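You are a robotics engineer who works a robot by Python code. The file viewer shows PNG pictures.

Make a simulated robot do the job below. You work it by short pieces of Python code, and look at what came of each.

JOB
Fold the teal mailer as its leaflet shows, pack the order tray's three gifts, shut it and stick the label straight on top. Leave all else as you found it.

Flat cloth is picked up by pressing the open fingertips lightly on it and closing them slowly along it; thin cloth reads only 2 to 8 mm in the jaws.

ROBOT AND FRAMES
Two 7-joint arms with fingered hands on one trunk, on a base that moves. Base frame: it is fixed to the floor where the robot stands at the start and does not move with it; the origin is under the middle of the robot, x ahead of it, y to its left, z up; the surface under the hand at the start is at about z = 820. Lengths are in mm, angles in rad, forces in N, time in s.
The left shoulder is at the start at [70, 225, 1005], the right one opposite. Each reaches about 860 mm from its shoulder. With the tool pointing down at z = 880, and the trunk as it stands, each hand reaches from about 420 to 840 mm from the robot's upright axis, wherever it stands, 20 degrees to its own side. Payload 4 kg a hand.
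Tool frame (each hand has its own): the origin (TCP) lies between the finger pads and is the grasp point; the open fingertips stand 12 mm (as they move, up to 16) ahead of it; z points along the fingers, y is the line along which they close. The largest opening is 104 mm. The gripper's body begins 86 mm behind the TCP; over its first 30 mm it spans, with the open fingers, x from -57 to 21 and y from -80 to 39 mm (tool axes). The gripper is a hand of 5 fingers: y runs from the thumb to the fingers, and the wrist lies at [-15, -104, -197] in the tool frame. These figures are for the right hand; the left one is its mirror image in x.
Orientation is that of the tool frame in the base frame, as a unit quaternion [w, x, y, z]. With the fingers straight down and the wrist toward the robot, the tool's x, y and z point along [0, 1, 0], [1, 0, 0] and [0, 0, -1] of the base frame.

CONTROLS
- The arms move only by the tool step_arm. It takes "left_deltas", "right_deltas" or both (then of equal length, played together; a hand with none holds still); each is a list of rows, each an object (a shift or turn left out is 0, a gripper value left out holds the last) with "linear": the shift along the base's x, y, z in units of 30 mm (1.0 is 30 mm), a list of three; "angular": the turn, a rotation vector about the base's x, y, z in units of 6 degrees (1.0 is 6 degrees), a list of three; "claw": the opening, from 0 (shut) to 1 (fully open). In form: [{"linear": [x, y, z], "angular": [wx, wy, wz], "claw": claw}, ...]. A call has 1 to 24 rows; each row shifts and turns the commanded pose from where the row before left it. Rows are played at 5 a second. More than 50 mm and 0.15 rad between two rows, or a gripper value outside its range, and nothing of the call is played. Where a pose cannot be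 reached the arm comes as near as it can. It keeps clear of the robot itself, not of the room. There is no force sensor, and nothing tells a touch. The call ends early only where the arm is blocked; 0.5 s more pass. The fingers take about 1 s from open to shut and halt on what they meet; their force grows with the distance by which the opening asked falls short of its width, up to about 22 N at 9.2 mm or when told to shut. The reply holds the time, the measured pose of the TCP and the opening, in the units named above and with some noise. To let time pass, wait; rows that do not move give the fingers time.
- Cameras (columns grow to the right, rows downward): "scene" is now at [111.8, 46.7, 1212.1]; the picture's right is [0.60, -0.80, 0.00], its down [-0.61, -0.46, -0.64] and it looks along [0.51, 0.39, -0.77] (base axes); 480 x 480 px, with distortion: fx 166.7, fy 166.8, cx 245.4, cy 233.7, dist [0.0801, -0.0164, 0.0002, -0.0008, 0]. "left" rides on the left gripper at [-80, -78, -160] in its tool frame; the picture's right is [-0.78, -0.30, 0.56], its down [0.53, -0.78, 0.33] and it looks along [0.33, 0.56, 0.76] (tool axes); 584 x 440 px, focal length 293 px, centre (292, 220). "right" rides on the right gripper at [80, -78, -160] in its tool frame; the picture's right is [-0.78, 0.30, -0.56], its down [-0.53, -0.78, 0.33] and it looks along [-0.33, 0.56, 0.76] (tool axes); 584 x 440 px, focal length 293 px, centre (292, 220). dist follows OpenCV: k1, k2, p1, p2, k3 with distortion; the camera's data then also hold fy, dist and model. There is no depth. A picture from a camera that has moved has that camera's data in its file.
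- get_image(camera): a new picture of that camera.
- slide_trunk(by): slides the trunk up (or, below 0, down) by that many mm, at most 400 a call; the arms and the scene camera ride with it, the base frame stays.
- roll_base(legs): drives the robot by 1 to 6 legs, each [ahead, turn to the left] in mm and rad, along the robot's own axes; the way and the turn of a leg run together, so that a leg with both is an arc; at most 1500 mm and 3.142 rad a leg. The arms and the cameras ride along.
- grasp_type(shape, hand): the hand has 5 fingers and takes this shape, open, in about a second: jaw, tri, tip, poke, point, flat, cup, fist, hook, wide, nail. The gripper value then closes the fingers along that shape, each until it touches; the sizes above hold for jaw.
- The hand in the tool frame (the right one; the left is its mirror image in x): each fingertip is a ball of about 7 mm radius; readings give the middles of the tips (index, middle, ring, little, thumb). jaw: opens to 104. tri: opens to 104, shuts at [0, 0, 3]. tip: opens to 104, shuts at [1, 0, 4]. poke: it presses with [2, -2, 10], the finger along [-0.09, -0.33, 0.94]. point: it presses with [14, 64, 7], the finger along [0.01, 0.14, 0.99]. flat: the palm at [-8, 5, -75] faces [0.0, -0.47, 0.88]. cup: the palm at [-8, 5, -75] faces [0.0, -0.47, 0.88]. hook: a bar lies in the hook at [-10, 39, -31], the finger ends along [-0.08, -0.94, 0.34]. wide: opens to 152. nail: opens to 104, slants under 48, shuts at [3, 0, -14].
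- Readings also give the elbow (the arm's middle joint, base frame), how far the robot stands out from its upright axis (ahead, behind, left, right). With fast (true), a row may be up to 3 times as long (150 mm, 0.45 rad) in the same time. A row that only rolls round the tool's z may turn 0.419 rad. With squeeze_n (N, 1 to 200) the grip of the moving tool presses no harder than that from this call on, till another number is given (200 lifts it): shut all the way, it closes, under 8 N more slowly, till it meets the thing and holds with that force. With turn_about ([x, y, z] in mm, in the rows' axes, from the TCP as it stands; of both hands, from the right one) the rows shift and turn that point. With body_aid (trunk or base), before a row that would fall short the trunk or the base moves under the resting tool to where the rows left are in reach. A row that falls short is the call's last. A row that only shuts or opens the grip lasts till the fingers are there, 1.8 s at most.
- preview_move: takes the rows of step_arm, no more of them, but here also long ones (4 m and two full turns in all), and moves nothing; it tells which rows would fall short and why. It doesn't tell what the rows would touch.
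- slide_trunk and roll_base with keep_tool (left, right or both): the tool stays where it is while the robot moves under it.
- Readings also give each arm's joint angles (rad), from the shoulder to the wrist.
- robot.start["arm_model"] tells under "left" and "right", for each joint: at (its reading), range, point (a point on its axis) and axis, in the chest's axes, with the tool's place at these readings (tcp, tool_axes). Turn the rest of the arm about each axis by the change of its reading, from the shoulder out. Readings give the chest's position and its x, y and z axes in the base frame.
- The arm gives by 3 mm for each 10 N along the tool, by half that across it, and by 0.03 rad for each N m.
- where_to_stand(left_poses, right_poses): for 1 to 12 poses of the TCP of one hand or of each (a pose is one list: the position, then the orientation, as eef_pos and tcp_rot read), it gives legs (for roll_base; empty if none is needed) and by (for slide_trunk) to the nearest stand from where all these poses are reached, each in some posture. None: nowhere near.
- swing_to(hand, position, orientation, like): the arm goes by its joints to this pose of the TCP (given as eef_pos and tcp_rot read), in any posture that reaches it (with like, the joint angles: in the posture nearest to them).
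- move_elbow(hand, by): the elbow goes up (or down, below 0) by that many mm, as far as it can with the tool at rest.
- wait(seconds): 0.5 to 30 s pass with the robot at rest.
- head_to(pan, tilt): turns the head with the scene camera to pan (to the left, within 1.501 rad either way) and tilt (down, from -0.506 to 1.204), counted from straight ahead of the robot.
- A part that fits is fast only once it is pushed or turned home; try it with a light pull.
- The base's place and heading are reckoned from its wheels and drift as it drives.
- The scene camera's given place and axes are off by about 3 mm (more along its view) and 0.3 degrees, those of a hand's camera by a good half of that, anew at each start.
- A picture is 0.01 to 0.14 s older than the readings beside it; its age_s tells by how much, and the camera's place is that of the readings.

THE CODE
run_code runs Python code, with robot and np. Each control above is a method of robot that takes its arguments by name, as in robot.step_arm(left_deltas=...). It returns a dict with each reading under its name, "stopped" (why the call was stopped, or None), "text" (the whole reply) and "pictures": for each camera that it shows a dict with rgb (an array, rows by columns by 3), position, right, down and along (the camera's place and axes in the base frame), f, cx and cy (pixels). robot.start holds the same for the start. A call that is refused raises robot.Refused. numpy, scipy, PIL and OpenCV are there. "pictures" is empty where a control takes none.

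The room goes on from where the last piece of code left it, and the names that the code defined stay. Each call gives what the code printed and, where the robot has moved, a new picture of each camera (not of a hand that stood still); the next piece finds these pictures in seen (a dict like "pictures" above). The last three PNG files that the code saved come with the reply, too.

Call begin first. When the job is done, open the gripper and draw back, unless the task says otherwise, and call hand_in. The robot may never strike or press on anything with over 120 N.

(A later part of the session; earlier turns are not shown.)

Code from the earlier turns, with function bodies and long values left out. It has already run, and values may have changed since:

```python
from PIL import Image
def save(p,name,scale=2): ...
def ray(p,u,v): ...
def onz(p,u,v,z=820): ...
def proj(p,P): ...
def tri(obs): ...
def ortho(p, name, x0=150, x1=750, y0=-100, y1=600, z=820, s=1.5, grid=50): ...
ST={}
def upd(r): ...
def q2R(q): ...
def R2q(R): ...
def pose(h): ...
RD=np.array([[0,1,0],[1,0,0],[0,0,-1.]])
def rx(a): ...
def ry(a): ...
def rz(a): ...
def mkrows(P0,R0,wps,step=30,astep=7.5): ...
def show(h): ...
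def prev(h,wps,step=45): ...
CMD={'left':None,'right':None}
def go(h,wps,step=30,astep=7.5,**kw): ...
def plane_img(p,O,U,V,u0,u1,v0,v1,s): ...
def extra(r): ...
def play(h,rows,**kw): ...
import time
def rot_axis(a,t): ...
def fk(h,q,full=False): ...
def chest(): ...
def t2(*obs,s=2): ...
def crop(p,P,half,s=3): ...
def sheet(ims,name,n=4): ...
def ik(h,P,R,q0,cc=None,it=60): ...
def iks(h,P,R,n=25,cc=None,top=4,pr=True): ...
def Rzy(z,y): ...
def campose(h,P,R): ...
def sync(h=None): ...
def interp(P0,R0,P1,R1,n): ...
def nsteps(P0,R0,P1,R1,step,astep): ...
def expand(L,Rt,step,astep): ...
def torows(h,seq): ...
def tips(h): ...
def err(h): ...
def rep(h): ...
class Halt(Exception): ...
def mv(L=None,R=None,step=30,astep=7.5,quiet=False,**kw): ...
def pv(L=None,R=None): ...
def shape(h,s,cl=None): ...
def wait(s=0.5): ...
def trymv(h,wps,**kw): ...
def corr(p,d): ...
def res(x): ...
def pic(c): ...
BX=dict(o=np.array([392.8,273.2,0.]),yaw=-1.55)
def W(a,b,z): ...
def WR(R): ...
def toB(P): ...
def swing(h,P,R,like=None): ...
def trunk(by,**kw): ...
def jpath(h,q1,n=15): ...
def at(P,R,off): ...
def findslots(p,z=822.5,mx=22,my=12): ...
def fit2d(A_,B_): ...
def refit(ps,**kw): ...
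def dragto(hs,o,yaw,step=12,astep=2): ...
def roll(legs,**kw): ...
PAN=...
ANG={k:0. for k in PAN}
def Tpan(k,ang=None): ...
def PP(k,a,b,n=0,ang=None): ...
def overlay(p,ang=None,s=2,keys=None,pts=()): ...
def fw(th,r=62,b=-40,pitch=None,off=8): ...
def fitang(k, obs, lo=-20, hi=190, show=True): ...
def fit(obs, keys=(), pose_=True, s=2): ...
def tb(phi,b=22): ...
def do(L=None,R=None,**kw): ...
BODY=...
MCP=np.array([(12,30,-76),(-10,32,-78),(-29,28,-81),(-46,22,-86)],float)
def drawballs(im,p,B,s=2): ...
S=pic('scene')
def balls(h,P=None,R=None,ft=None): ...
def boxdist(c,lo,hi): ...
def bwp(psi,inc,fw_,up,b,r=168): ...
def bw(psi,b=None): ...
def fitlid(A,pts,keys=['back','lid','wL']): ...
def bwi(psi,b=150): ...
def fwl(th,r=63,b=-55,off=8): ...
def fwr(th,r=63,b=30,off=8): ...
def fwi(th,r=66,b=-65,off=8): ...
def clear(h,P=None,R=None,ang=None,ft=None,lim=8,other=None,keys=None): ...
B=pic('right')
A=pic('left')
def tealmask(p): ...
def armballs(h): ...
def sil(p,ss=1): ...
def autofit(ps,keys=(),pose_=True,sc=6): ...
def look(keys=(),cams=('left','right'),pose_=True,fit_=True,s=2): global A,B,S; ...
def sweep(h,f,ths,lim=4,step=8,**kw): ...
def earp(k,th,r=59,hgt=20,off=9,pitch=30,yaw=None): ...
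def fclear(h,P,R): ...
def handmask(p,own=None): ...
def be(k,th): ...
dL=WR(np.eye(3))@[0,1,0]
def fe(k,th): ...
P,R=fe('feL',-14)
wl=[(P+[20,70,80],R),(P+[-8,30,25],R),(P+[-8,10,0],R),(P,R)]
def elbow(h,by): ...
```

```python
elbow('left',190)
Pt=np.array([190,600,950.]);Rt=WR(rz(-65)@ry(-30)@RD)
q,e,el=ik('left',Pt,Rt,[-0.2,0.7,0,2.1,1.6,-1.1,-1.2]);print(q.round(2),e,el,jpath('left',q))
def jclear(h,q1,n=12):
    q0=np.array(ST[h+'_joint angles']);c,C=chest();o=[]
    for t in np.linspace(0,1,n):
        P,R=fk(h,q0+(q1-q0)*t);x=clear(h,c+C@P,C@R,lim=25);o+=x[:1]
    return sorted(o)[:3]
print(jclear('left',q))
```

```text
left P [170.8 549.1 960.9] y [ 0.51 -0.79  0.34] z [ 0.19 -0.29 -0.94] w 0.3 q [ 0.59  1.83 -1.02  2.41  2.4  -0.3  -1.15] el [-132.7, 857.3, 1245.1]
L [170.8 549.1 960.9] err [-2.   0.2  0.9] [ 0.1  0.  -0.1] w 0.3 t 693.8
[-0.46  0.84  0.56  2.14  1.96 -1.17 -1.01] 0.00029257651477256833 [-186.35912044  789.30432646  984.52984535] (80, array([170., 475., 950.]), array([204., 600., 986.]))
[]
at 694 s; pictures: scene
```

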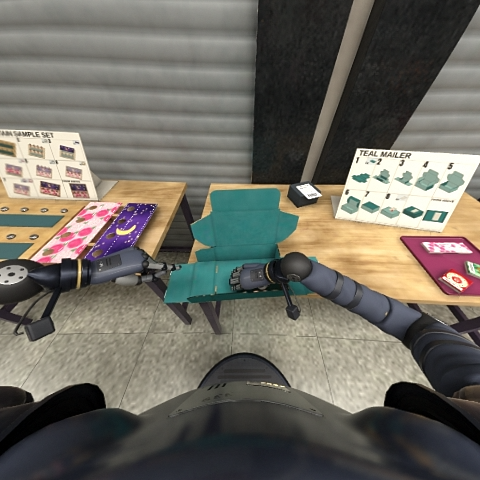

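```python
swing('left',Pt,Rt,q)
assert pv(L=wl+[fe('feL',x) for x in (30,60,90,120)])
mv(L=wl,step=20)
sweep('left',lambda t:fe('feL',t),[(-5,5,15),(25,35)],lim=4.5);wait()
ANG['feL']=37;look(fit_=False)
```

```text
L [189.8 600.  950.6] err [-0.2  0.   0.6] [-0.1 -0.1  0.2] w 0.3 t 700.1
left P [189.8 600.  950.6] y [ 0.42 -0.76  0.5 ] z [ 0.24 -0.44 -0.86] w 0.3 q [-0.5   0.87  0.57  2.14  1.98 -1.14 -1.02] el [-194.1, 793.8, 992.3]
PV ['every row is in reach']
L [104.7 516.8 811.5] err [-0.5 -0.1 -0. ] [ 0.2 -0.2  0.1] w 0.3 t 703.2
(-5, 5, 15) [ 0.3  0.5 -0. ]; (25, 35) [-0.5  0.   0.9];
at 708 s; pictures: scene, left, a.png, b.png
```

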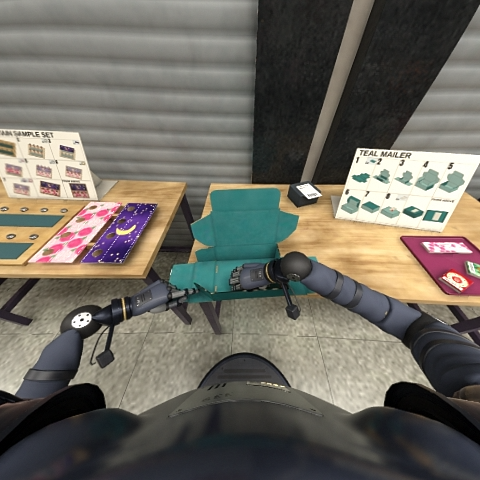

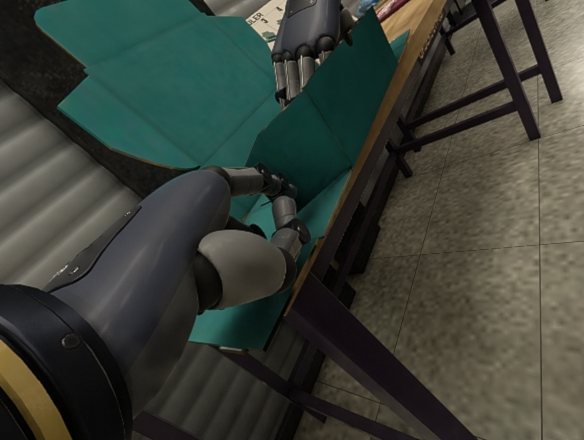

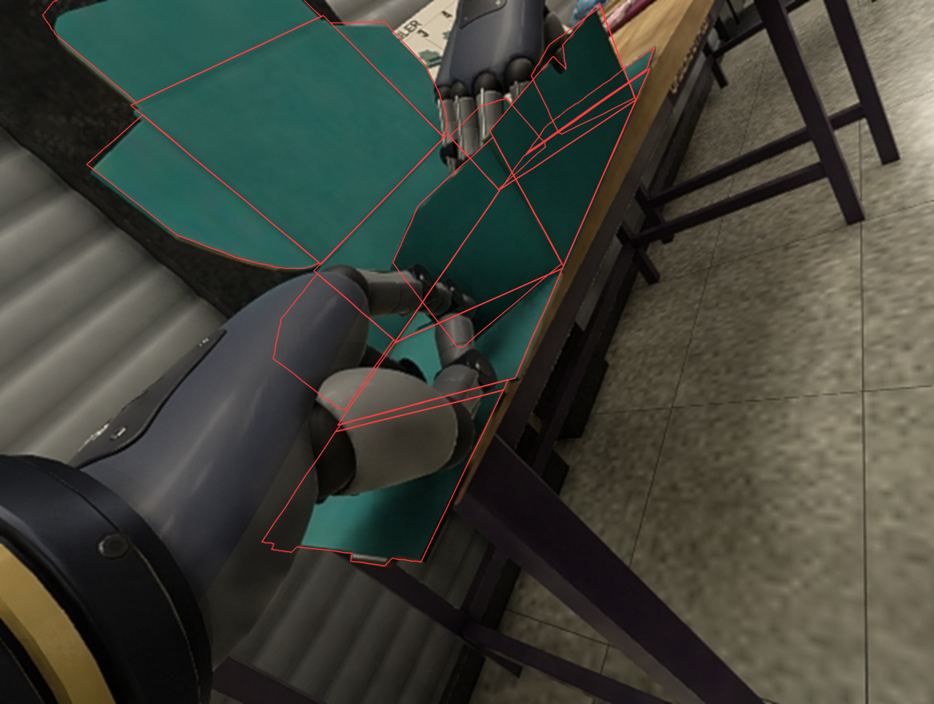

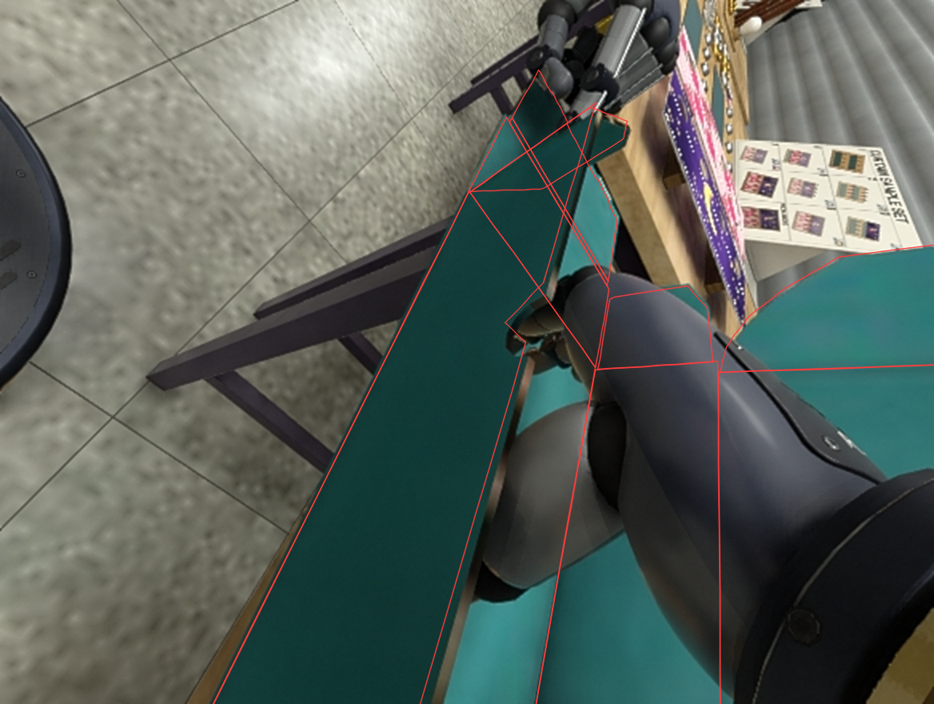

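```python
ANG['front']=83.5
sweep('left',lambda t:fe('feL',t),[(48,60),(72,84),(96,106),(114,121)],lim=4.5);wait(2)
sweep('left',lambda t:fe('feL',t),[(110,98,88,78,66)],lim=4.5)
do(L=[(CMD['left'][0]+dL*60+[10,0,30],)]);wait()
ANG['feL']=90;look()
for th in (-20,0,30,60,90,120):
    P,R=be('beL',th);print(th,(P+R@[15,-104,-197]).round(),clear('left',P,R,{**ANG,'beL':max(0,th)},other=balls('right')),fclear('left',P,R)[0])
P,R=be('beL',-20)
wl=[(P+dL*40+[-25,0,25],R),(P+dL*32+[0,0,8],R),(P,R)]
for w in wl: print(clear('left',w[0],R,lim=12))
pv(L=wl+[be('beL',x) for x in (30,60,90,120)])
```

```text
(48, 60) [ 0.1 -0.5 -0.5]; (72, 84) [-0.8  0.5  0.4]; (96, 106) [-0.7 -0.4  0.2]; (114, 121) [-0.7  0.3  0.1]; 
(110, 98, 88, 78, 66) [-0.8 -0.3  0.9]; 
PV ['every row is in reach']
L [196.9 562.  850.6] err [-1.4  0.2 -0. ] [ 0.1 -0.1 -0.1] w 0.1 t 721.6
fit o [242.7 301.5] yaw 3.3 {}
-20 [356. 720. 934.] [] fore: leaf 816 zmin 888
0 [344. 725. 935.] [(-6, 'dip0', 'beL'), (-3, 'tip0', 'beL'), (-2, 'mp0', 'beL'), (6, 'pip0', 'beL')] fore: leaf 823 zmin 890
30 [313. 720. 937.] [(-3, 'tip0', 'beL'), (-1, 'dip0', 'beL'), (6, 'mp0', 'beL')] fore: leaf 823 zmin 891
60 [278. 700. 939.] [(-3, 'tip0', 'beL'), (4, 'dip0', 'beL')] fore: leaf 812 zmin 882
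90 [244. 671. 941.] [(-2, 'tip0', 'beL'), (7, 'dip0', 'beL')] fore: leaf 791 zmin 872
120 [235. 639. 940.] [(-1, 'tip0', 'beL')] fore: leaf 763 zmin 862
[]
[]
[(12, 'tIP', 'table')]
PV ['every row is in reach']
at 725 s; pictures: scene, left, a.png, b.png
```

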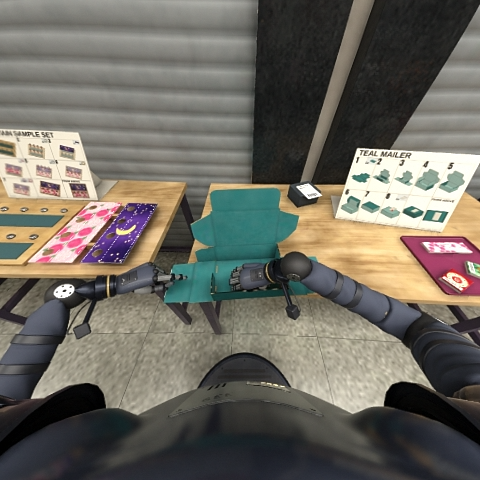

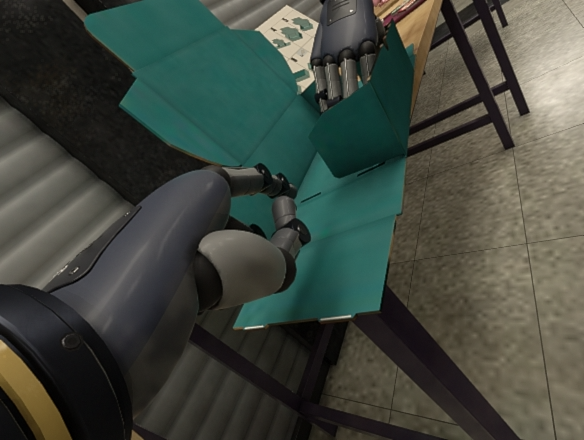

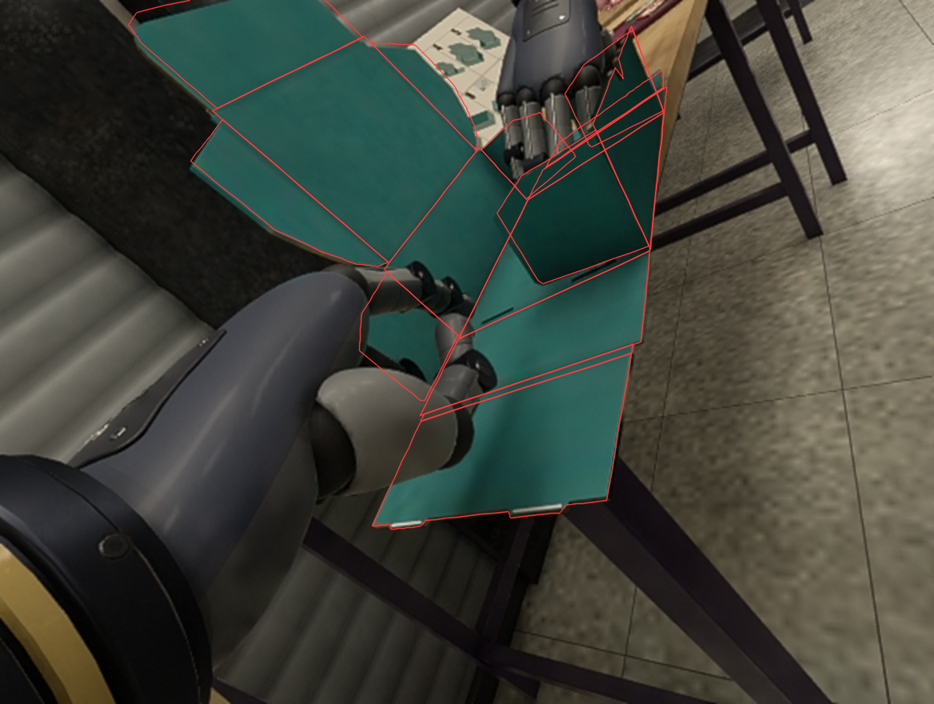

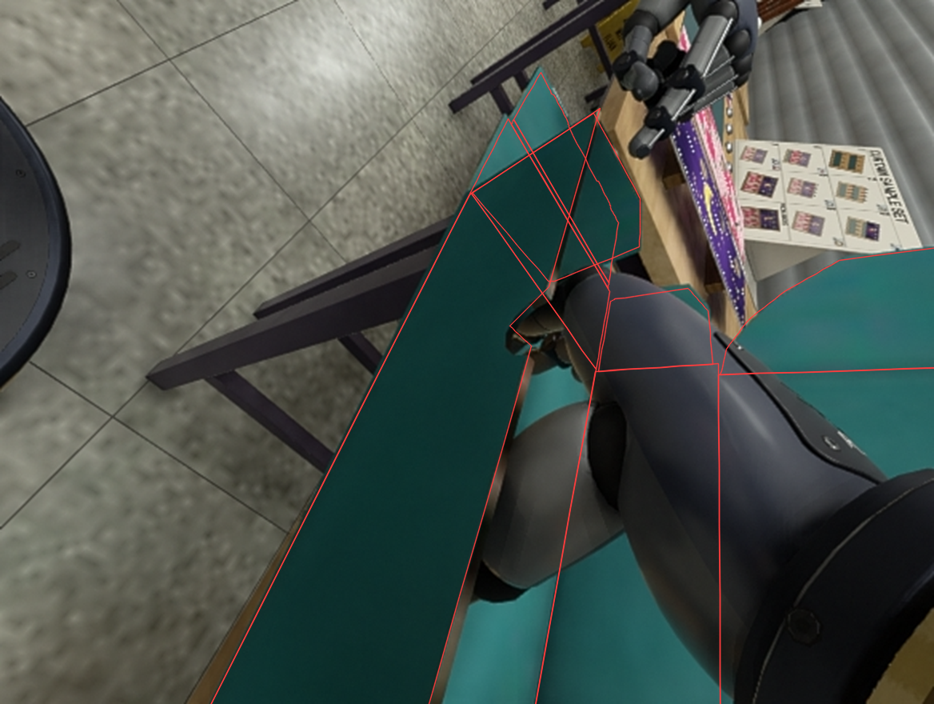

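```python
mv(L=wl,step=20)
sweep('left',lambda t:be('beL',t),[(-10,0,10),(20,30)],lim=4.5);wait()
ANG['beL']=35;look(['back'])
```

```text
L [351.5 532.  815.1] err [-0.2  0.9 -0.1] [ 0.1  0.  -0.1] w 0.1 t 729.4
(-10, 0, 10) [ 0.2 -0.3  0.2]; (20, 30) [ 0.1 -0.6 -0.6]; 
fit o [242.3 299.8] yaw 3.5 {'back': 85.0}
at 734 s; pictures: scene, left, a.png, b.png
```

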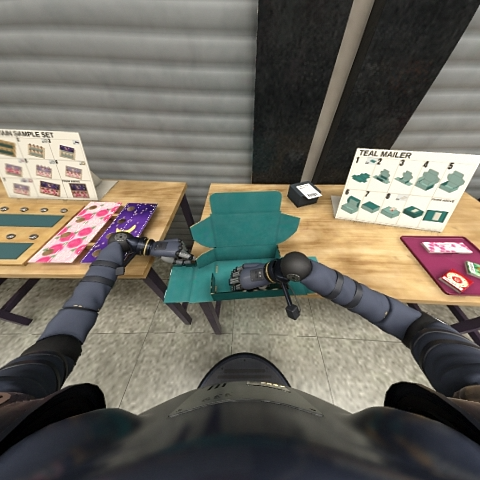

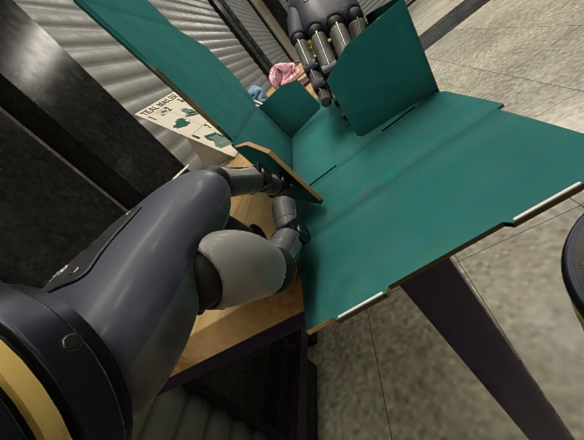

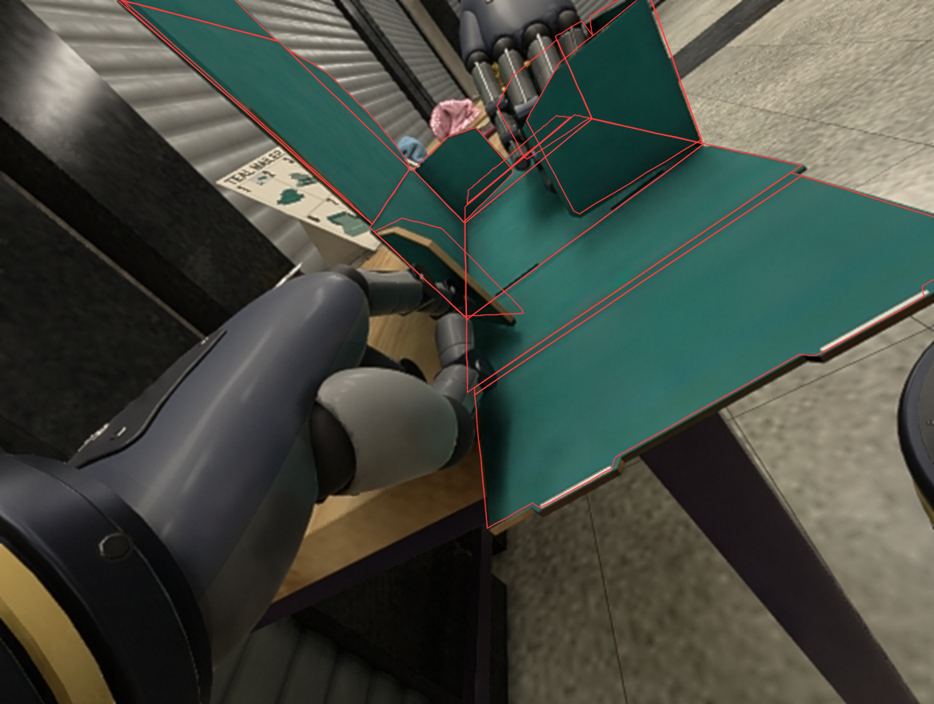

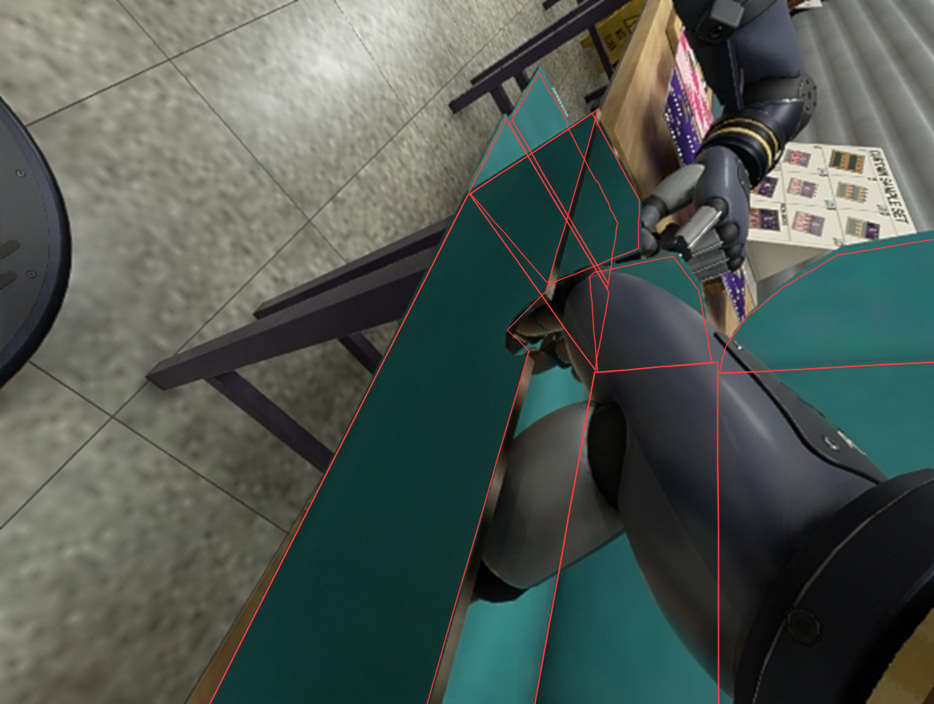

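```python
sweep('left',lambda t:be('beL',t),[(42,54),(66,78),(90,100),(111,121)],lim=4.5);wait(2)
sweep('left',lambda t:be('beL',t),[(110,98,88,78,66)],lim=4.5)
do(L=[(CMD['left'][0]+dL*40+[-20,0,60],),(W(-40,270,940),WR(rz(-62)@ry(-15)@RD))]);wait()
ANG['beL']=90;look(['back']);show('left')
```

```text
(42, 54) [ 0.9  1.2 -0.4]; (66, 78) [-0.8  0.6  1. ]; (90, 100) [ 0.8 -0.7 -0.1]; (111, 121) [ 0.3 -0.1 -1.2]; 
(110, 98, 88, 78, 66) [ 0.2 -1.8  0.1]; 
PV ['every row is in reach']
L [187.  566.9 939.6] err [ 0.9  0.  -0.4] [-0.1  0.1  0.4] w 95.7 t 749.3
fit o [242.  300.6] yaw 3.8 {'back': 80.5}
left P [187.1 566.8 939.3] y [ 0.51 -0.82  0.26] z [ 0.13 -0.22 -0.97] w 95.7 q [-0.32  0.9   0.4   2.32  1.59 -1.22 -0.6 ] el [-151.4, 798.3, 984.8]
at 751 s; pictures: scene, left, a.png, b.png
```

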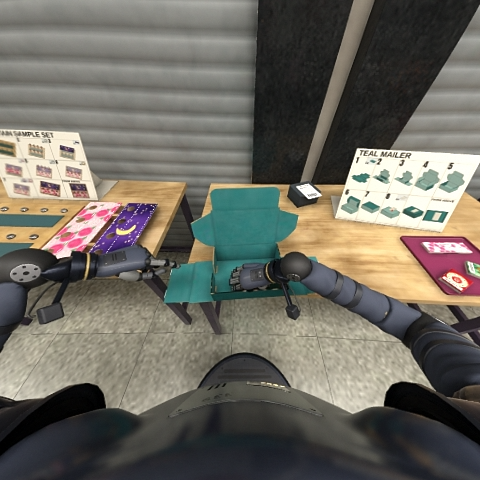

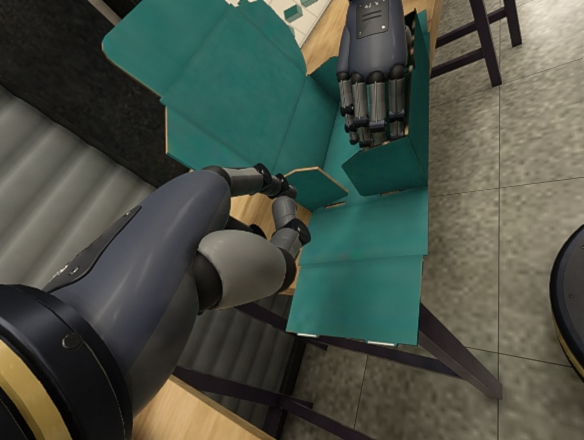

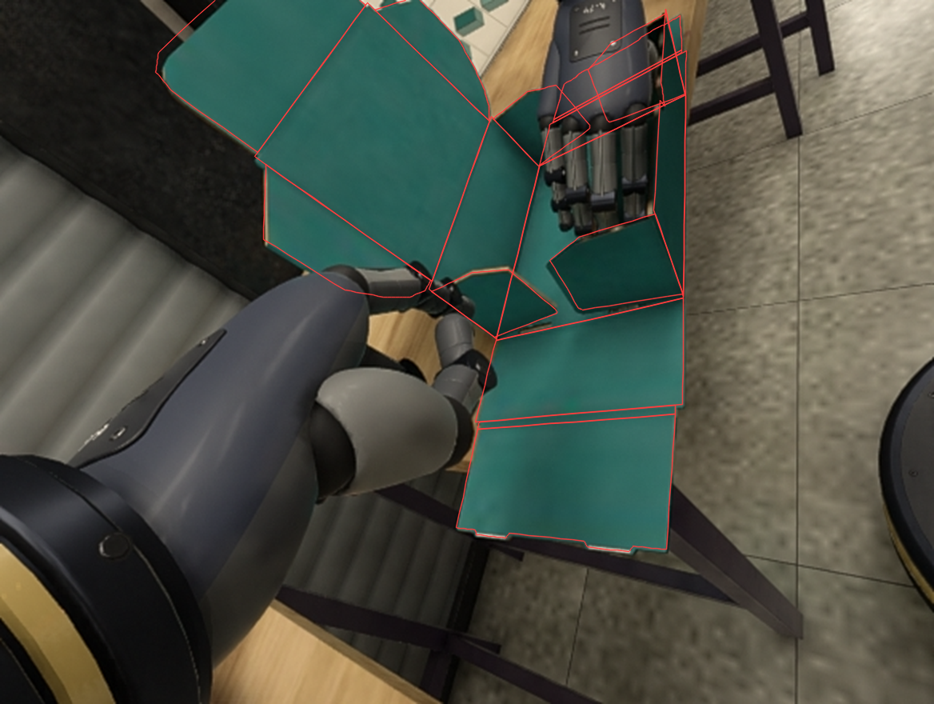

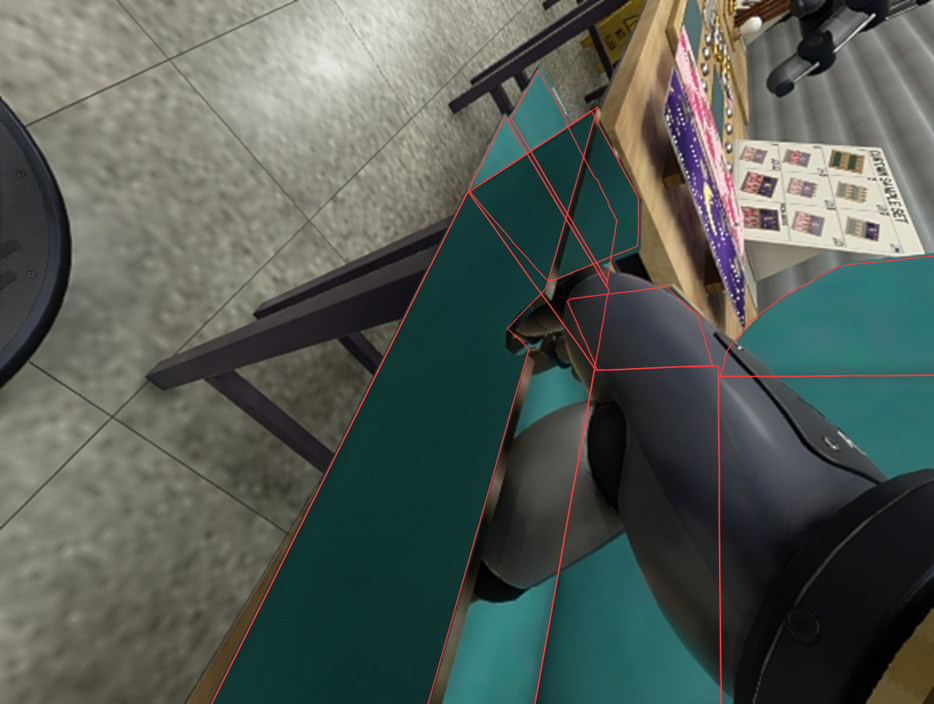

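```python
import inspect
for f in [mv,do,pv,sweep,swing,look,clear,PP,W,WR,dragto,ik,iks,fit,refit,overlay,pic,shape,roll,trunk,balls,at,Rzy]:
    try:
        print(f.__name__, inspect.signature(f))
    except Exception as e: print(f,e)
print(BX,ANG)
print(PAN)
rep()
A=pic('left');B=pic('right');S=pic('scene')
from PIL import Image
Image.fromarray(S['rgb']).resize((960,960),Image.LANCZOS).save('s.png')
Image.fromarray(A['rgb']).resize((934,704),Image.LANCZOS).save('a.png')
Image.fromarray(B['rgb']).resize((934,704),Image.LANCZOS).save('b.png')
import time;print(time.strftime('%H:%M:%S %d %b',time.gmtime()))
```

```text
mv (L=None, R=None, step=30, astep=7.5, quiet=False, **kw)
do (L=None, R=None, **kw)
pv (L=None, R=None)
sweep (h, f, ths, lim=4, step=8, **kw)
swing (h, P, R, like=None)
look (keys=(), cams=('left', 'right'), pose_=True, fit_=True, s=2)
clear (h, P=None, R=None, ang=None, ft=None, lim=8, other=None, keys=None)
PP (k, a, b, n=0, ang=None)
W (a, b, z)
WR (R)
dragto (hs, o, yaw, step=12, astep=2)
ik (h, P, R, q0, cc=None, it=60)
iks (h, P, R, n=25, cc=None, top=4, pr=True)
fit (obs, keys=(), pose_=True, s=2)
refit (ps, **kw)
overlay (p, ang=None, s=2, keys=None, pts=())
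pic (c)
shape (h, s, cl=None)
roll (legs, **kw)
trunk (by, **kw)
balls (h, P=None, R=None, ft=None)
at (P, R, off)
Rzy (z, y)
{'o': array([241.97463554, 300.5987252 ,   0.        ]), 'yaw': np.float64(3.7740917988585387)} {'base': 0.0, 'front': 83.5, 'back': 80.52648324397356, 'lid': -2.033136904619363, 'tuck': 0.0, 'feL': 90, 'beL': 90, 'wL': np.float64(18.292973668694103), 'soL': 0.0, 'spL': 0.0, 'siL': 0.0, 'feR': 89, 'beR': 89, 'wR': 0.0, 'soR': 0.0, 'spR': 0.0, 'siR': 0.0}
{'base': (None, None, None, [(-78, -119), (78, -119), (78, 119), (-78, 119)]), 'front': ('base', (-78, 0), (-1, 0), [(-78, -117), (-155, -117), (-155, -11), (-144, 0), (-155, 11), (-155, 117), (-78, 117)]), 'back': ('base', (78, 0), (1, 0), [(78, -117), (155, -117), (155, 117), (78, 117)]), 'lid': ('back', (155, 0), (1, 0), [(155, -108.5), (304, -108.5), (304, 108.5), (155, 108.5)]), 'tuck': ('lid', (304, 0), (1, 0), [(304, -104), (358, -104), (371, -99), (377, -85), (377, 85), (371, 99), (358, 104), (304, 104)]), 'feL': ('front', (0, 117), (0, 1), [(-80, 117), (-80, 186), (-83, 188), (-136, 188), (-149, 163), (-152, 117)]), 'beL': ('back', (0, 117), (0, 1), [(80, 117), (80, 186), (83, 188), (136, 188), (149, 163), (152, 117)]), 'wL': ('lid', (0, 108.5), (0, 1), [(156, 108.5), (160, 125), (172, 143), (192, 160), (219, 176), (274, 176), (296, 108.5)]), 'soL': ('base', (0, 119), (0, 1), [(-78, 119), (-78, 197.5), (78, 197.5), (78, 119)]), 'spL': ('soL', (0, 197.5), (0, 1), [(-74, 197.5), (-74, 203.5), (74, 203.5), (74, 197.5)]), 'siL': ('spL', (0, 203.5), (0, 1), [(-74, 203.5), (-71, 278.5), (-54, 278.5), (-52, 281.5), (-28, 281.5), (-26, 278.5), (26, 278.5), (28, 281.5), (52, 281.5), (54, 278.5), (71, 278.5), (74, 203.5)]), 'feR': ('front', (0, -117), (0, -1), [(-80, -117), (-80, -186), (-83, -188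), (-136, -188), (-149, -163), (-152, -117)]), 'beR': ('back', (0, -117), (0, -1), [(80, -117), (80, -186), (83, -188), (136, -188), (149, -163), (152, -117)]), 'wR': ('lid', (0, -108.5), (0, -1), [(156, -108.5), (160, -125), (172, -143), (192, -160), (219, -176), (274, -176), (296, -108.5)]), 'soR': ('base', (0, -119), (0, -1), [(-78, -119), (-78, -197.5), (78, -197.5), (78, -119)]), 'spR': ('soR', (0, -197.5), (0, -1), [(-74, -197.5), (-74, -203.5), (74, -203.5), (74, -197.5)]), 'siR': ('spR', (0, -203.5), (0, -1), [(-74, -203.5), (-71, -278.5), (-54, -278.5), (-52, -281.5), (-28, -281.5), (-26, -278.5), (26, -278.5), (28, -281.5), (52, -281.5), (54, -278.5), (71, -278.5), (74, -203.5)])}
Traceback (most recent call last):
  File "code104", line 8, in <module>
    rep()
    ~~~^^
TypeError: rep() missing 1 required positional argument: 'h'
at 751 s; pictures: none, as the robot has not moved
```

```python
rep('left');rep('right')
A=pic('left');B=pic('right');S=pic('scene')
from PIL import Image
Image.fromarray(S['rgb']).resize((960,960),Image.LANCZOS).save('s.png')
Image.fromarray(A['rgb']).resize((934,704),Image.LANCZOS).save('a.png')
Image.fromarray(B['rgb']).resize((934,704),Image.LANCZOS).save('b.png')
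```

```text
L [187.1 566.8 939.3] err [ 1.  -0.1 -0.7] [-0.1  0.   0.1] w 95.7 t 750.0
R [203.7 291.  831.2] err [-3.5 -0.2  6.2] [ 0.  -0.4  0.2] w 94.6 t 750.0
at 753 s; pictures: s.png, a.png, b.png
```

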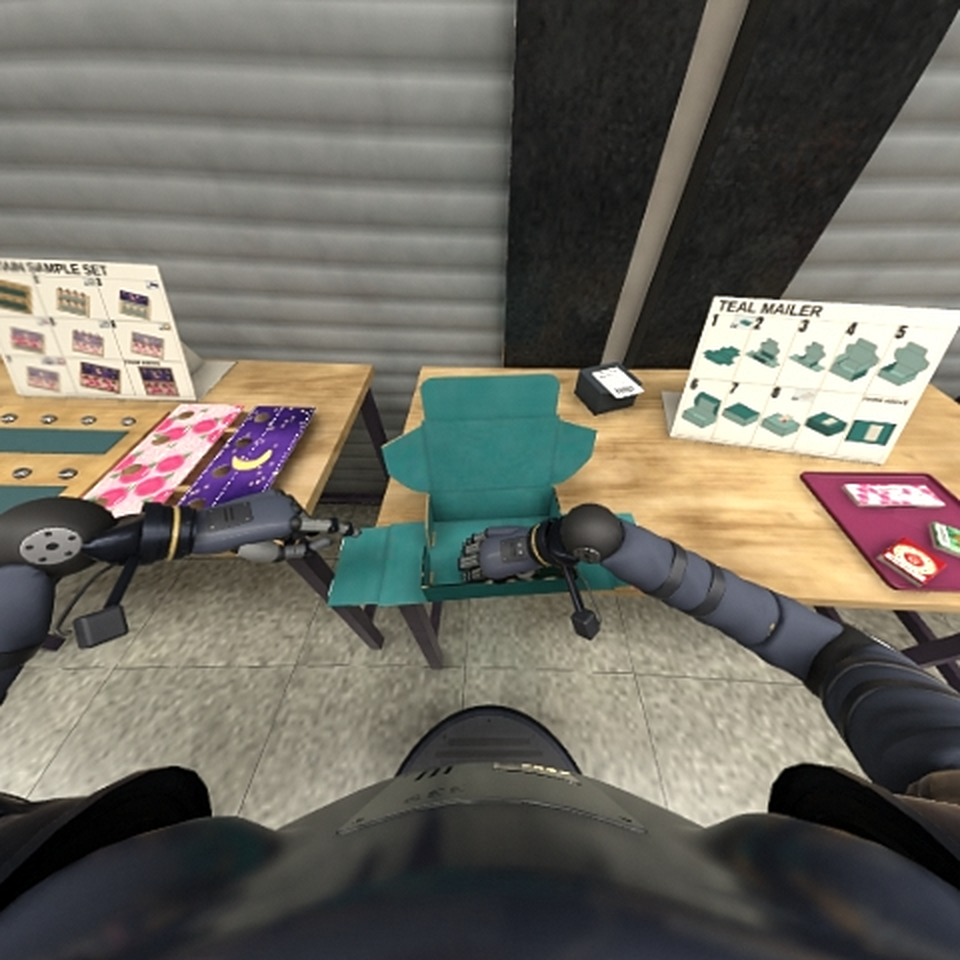

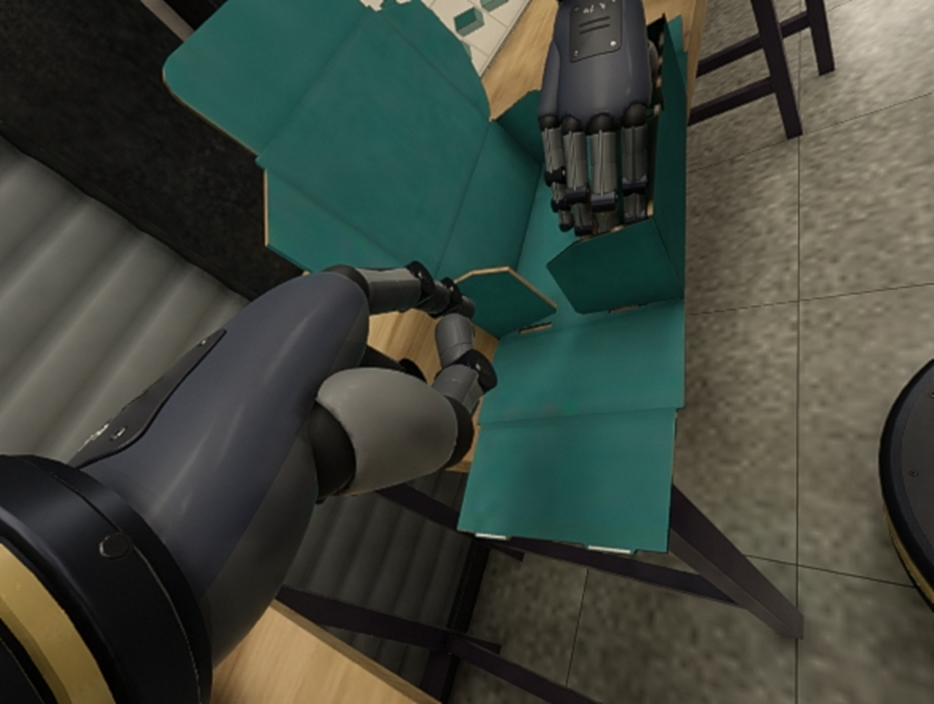

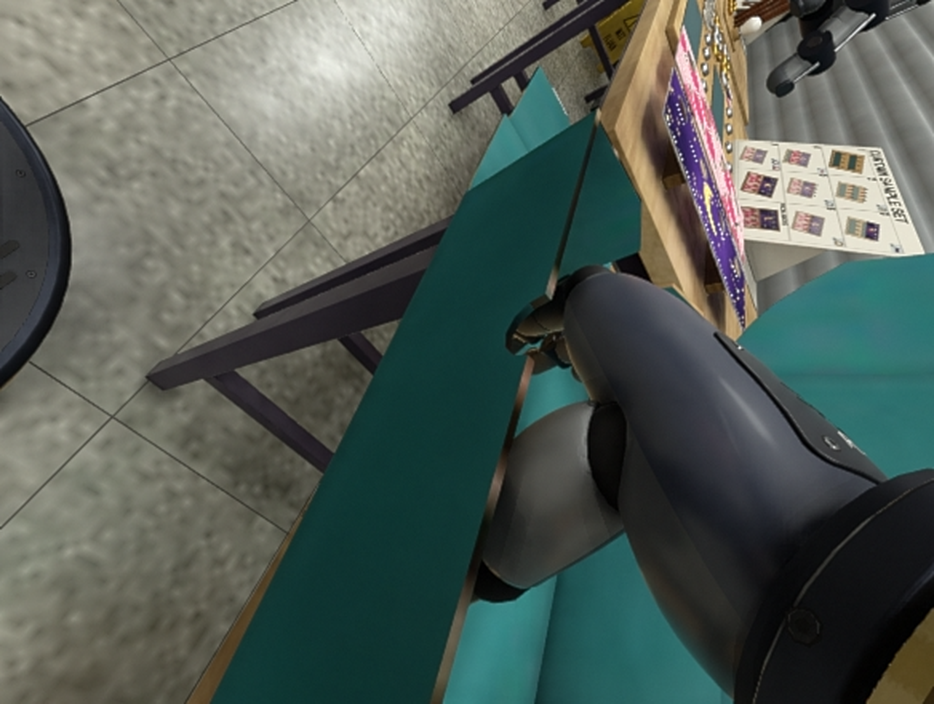

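```python
print(BODY,MCP)
look(keys=('front','back','lid','wL','feL','beL'))
print({k:v for k,v in ST.items() if k not in('text','pictures')})
```

```text
[((-15, -104, -197), 42), ((-14, -68, -160), 33), ((0, -28, -120), 24), ((-28, -28, -120), 24), ((5, 5, -97), 18), ((-15, 5, -97), 18), ((-38, 2, -100), 18), ((84, -85, -169), 27), ((45, -90, -172), 12), ((8, -35, -85), 19)] [[ 12.  30. -76.]
 [-10.  32. -78.]
 [-29.  28. -81.]
 [-46.  22. -86.]]
fit o [242. 301.] yaw 3.8 {'front': 84.0, 'back': 80.4, 'lid': -1.6, 'wL': 18.1, 'feL': 94.3, 'beL': 87.9}
{'stopped': None, 'time_s': 750.0, 'left_eef_pos': [187.1, 566.8, 939.3], 'left_tcp_rot': [0.126, 0.954, 0.27, 0.035], 'left_grip_width': 95.7, 'left_shape': 'point', 'left_fingertips': [[-13.5, 62.0, 0.2], [10.6, -7.2, -57.1], [24.4, -8.8, -61.9], [37.1, -8.6, -66.8], [-18.7, 30.9, -26.5]], 'left_joint angles': [-0.323, 0.904, 0.4, 2.32, 1.59, -1.218, -0.6], 'left_elbow': [-151.4, 798.3, 984.8], 'right_eef_pos': [203.7, 291.0, 831.2], 'right_tcp_rot': [0.151, -0.033, 0.988, 0.005], 'right_grip_width': 94.6, 'right_shape': 'jaw', 'right_fingertips': [[5.9, 59.9, 1.8], [-11.1, 59.0, 3.1], [-28.0, 59.9, 0.2], [-43.0, 57.4, -20.5], [1.0, -57.1, 0.3]], 'right_joint angles': [0.534, 0.611, -0.997, 2.185, 0.855, -1.166, -0.538], 'right_elbow': [45.4, -89.4, 946.2], 'trunk travel left (down, up)': [-677.0, 263.0], 'robot x, y, heading': [-177.9, 314.7, -0.002], 'stands out': [419.0, 270.0, 568.0, 477.0], 'chest position': [-177.2, 310.4, 1181.9], 'chest axes': [[1.0, -0.0009, 0.0007], [0.0009, 1.0, -0.0001], [-0.0007, 0.0001, 1.0]], 'head pan, tilt': [0.0, 0.85], 'arm_model': {'left': {'at': [-0.09111, 1.13708, 0.98454, 2.10871, 1.38981, -1.89735, 0.17453], 'range': [[-1.15192, 2.96706], [-0.40143, 2.56563], [-2.56563, 2.56563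], [0.03491, 2.51327], [-2.86234, 2.86234], [-2.00713, 2.00713], [-3.00197, 3.00197]], 'point': [[69.9, 154.8, 0.1], [69.9, 224.8, 0.1], [66.1, 314.6, -41.3], [69.7, 531.2, -123.9], [130.1, 534.1, -42.7], [246.4, 499.4, 129.6], [279.5, 499.4, 85.7]], 'axis': [[0.0, -1.0, -0.0002], [0.9959, 0.0, -0.0909], [0.0382, -0.9075, 0.4183], [0.7839, -0.2324, -0.5757], [-0.5517, 0.1645, -0.8176], [-0.139, -0.9848, -0.1043], [-0.6019, 0.0003, 0.7986]], 'slides': [False, False, False, False, False, False, False], 'tcp': [350.8, 484.3, -67.6], 'tool_axes': [[0.0003, 1.0, -0.0002], [1.0, -0.0003, 0.0001], [0.0001, -0.0002, -1.0]]}, 'right': {'at': [2.07223, 0.03054, -1.41721, 1.44793, -1.73329, 1.70013, -1.7455], 'range': [[-1.15192, 2.96706], [-0.40143, 2.56563], [-2.56563, 2.56563], [0.03491, 2.51327], [-2.86234, 2.86234], [-2.00713, 2.00713], [-3.00197, 3.00197]], 'point': [[69.9, -155.2, 0.0], [69.9, -225.2, 0.0], [156.6, -228.3, 47.6], [358.1, -215.6, 161.6], [381.7, -121.8, 191.3], [394.5, 84.1, 234.9], [427.6, 84.0, 190.9]], 'axis': [[0.0, -1.0, -0.0002], [0.4808, 0.0002, -0.8768], [0.8764, -0.0307, 0.4805], [-0.4792, -0.1532, 0.8642], [0.0608, 0.9765, 0.2068], [-0.7865, 0.1744, -0.5924], [0.6016, -0.0004, -0.7988]], 'slides': [False, False, False, False, False, False, False], 'tcp': [498.9, 99.0, 37.6], 'tool_axes': [[0.0008, 1.0, 0.0001], [1.0, -0.0008, -0.0003], [-0.0003, 0.0001, -1.0]]}}, "right joints allow a turn about the tool's z of": [1.92, -3.84], 'right hand out of reach, approached as far as the arm can': 'row 1 (row 1: joint 7 at its end (1 is at the shoulder); short by 18.0 mm and 0.0 rad)', "left joints allow a turn about the tool's z of": [3.316, -0.524], 'left hand out of reach, approached as far as the arm can': 'row 1'}
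at 756 s; pictures: a.png, b.png
```

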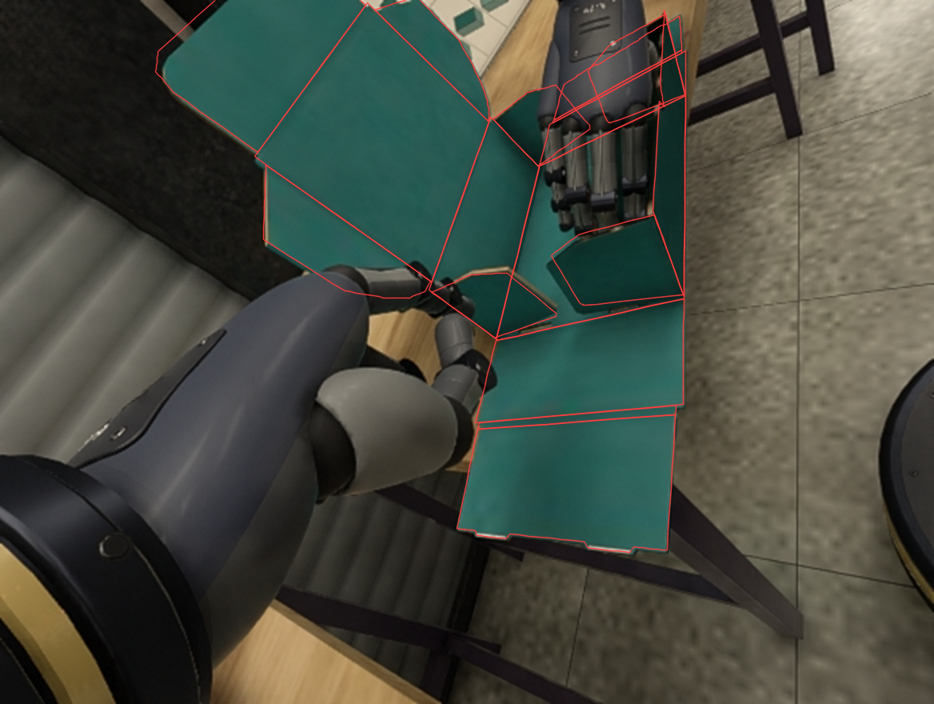

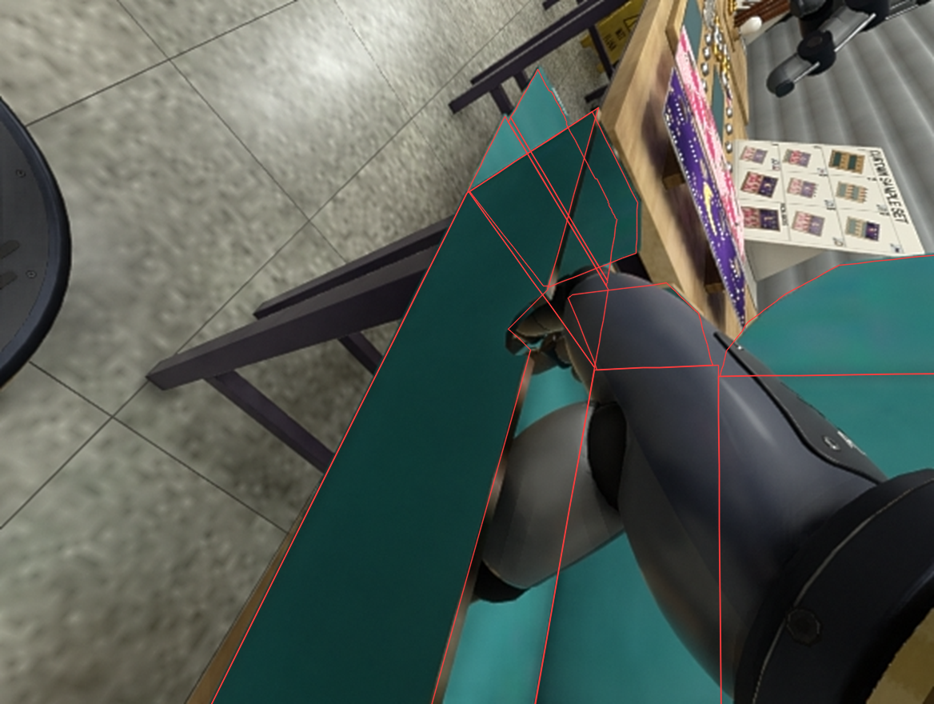

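```python
ANG['feL']=92;ANG['beL']=88
Rh=WR(ry(-6)@rz(90)@RD)
def jawft(h,c):
    o=np.array([[6,59,3],[-11,59,4],[-28,60,0],[-43,57,-19],[0,-60,2.]]);s=np.array([[6,7,4],[-11,7,4],[-27,8,0],[-42,10,-12],[0,-8,3.]])
    f=s+(o-s)*c;f[:,2]+=4*4*c*(1-c)
    return f*np.array([1 if h=='right' else -1,1,1])
print(clear('right',W(-14,-48,836),Rh,ft=jawft('right',.7),lim=14))
P0,R0=CMD['right']
do(R=[(P0+[0,0,20],R0,1.0),(W(-14,-20,850),Rh,.7),(W(-14,-48,848),Rh,.7)],step=12)
print(tips('right').round(0))
mv(R=[(W(-14,-48,836),Rh,.7)],step=8)
mv(R=[(W(-14,-48,828),Rh,.7)],step=8)
print(ST['right_fingertips'],[toB(t).round(0) for t in tips('right')])
look(keys=('front','back','lid'))
```

```text
[(-4, 'tmcp', 'feR'), (-1, 'tip0', 'base'), (0, 'thumb', 'base'), (0, 'tip1', 'base'), (1, 'tIP', 'feR'), (1, 'tip0', 'table'), (2, 'thumb', 'table')]
PV ['every row is in reach']
R [227.4 253.1 851.6] err [-3.8  0.9  3.6] [ 0.1  0.2 -0. ] w 71.9 t 760.0
[[219. 296. 847.]
 [235. 298. 848.]
 [253. 300. 855.]
 [264. 301. 870.]
 [230. 210. 848.]]
R [227.4 252.  837.7] err [-3.8 -0.2  1.7] [ 0.3  0.2 -0. ] w 71.9 t 760.7
R [228.6 253.5 835.4] err [-2.6  1.3  7.4] [ 0.5 -0.1 -0.1] w 71.1 t 761.3
[[5.5, 43.6, 4.3], [-10.2, 44.2, 4.3], [-28.4, 45.0, 0.1], [-41.7, 45.8, -14.1], [0.3, -43.3, 3.4]] [array([-21.,  -3., 831.]), array([ -6.,  -2., 833.]), array([ 12.,  -2., 839.]), array([ 24.,  -1., 854.]), array([-17., -90., 832.])]
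fit o [241.4 302.3] yaw 3.5 {'front': 87.0, 'back': 79.7, 'lid': -0.9}
at 761 s; pictures: scene, right, a.png, b.png
```

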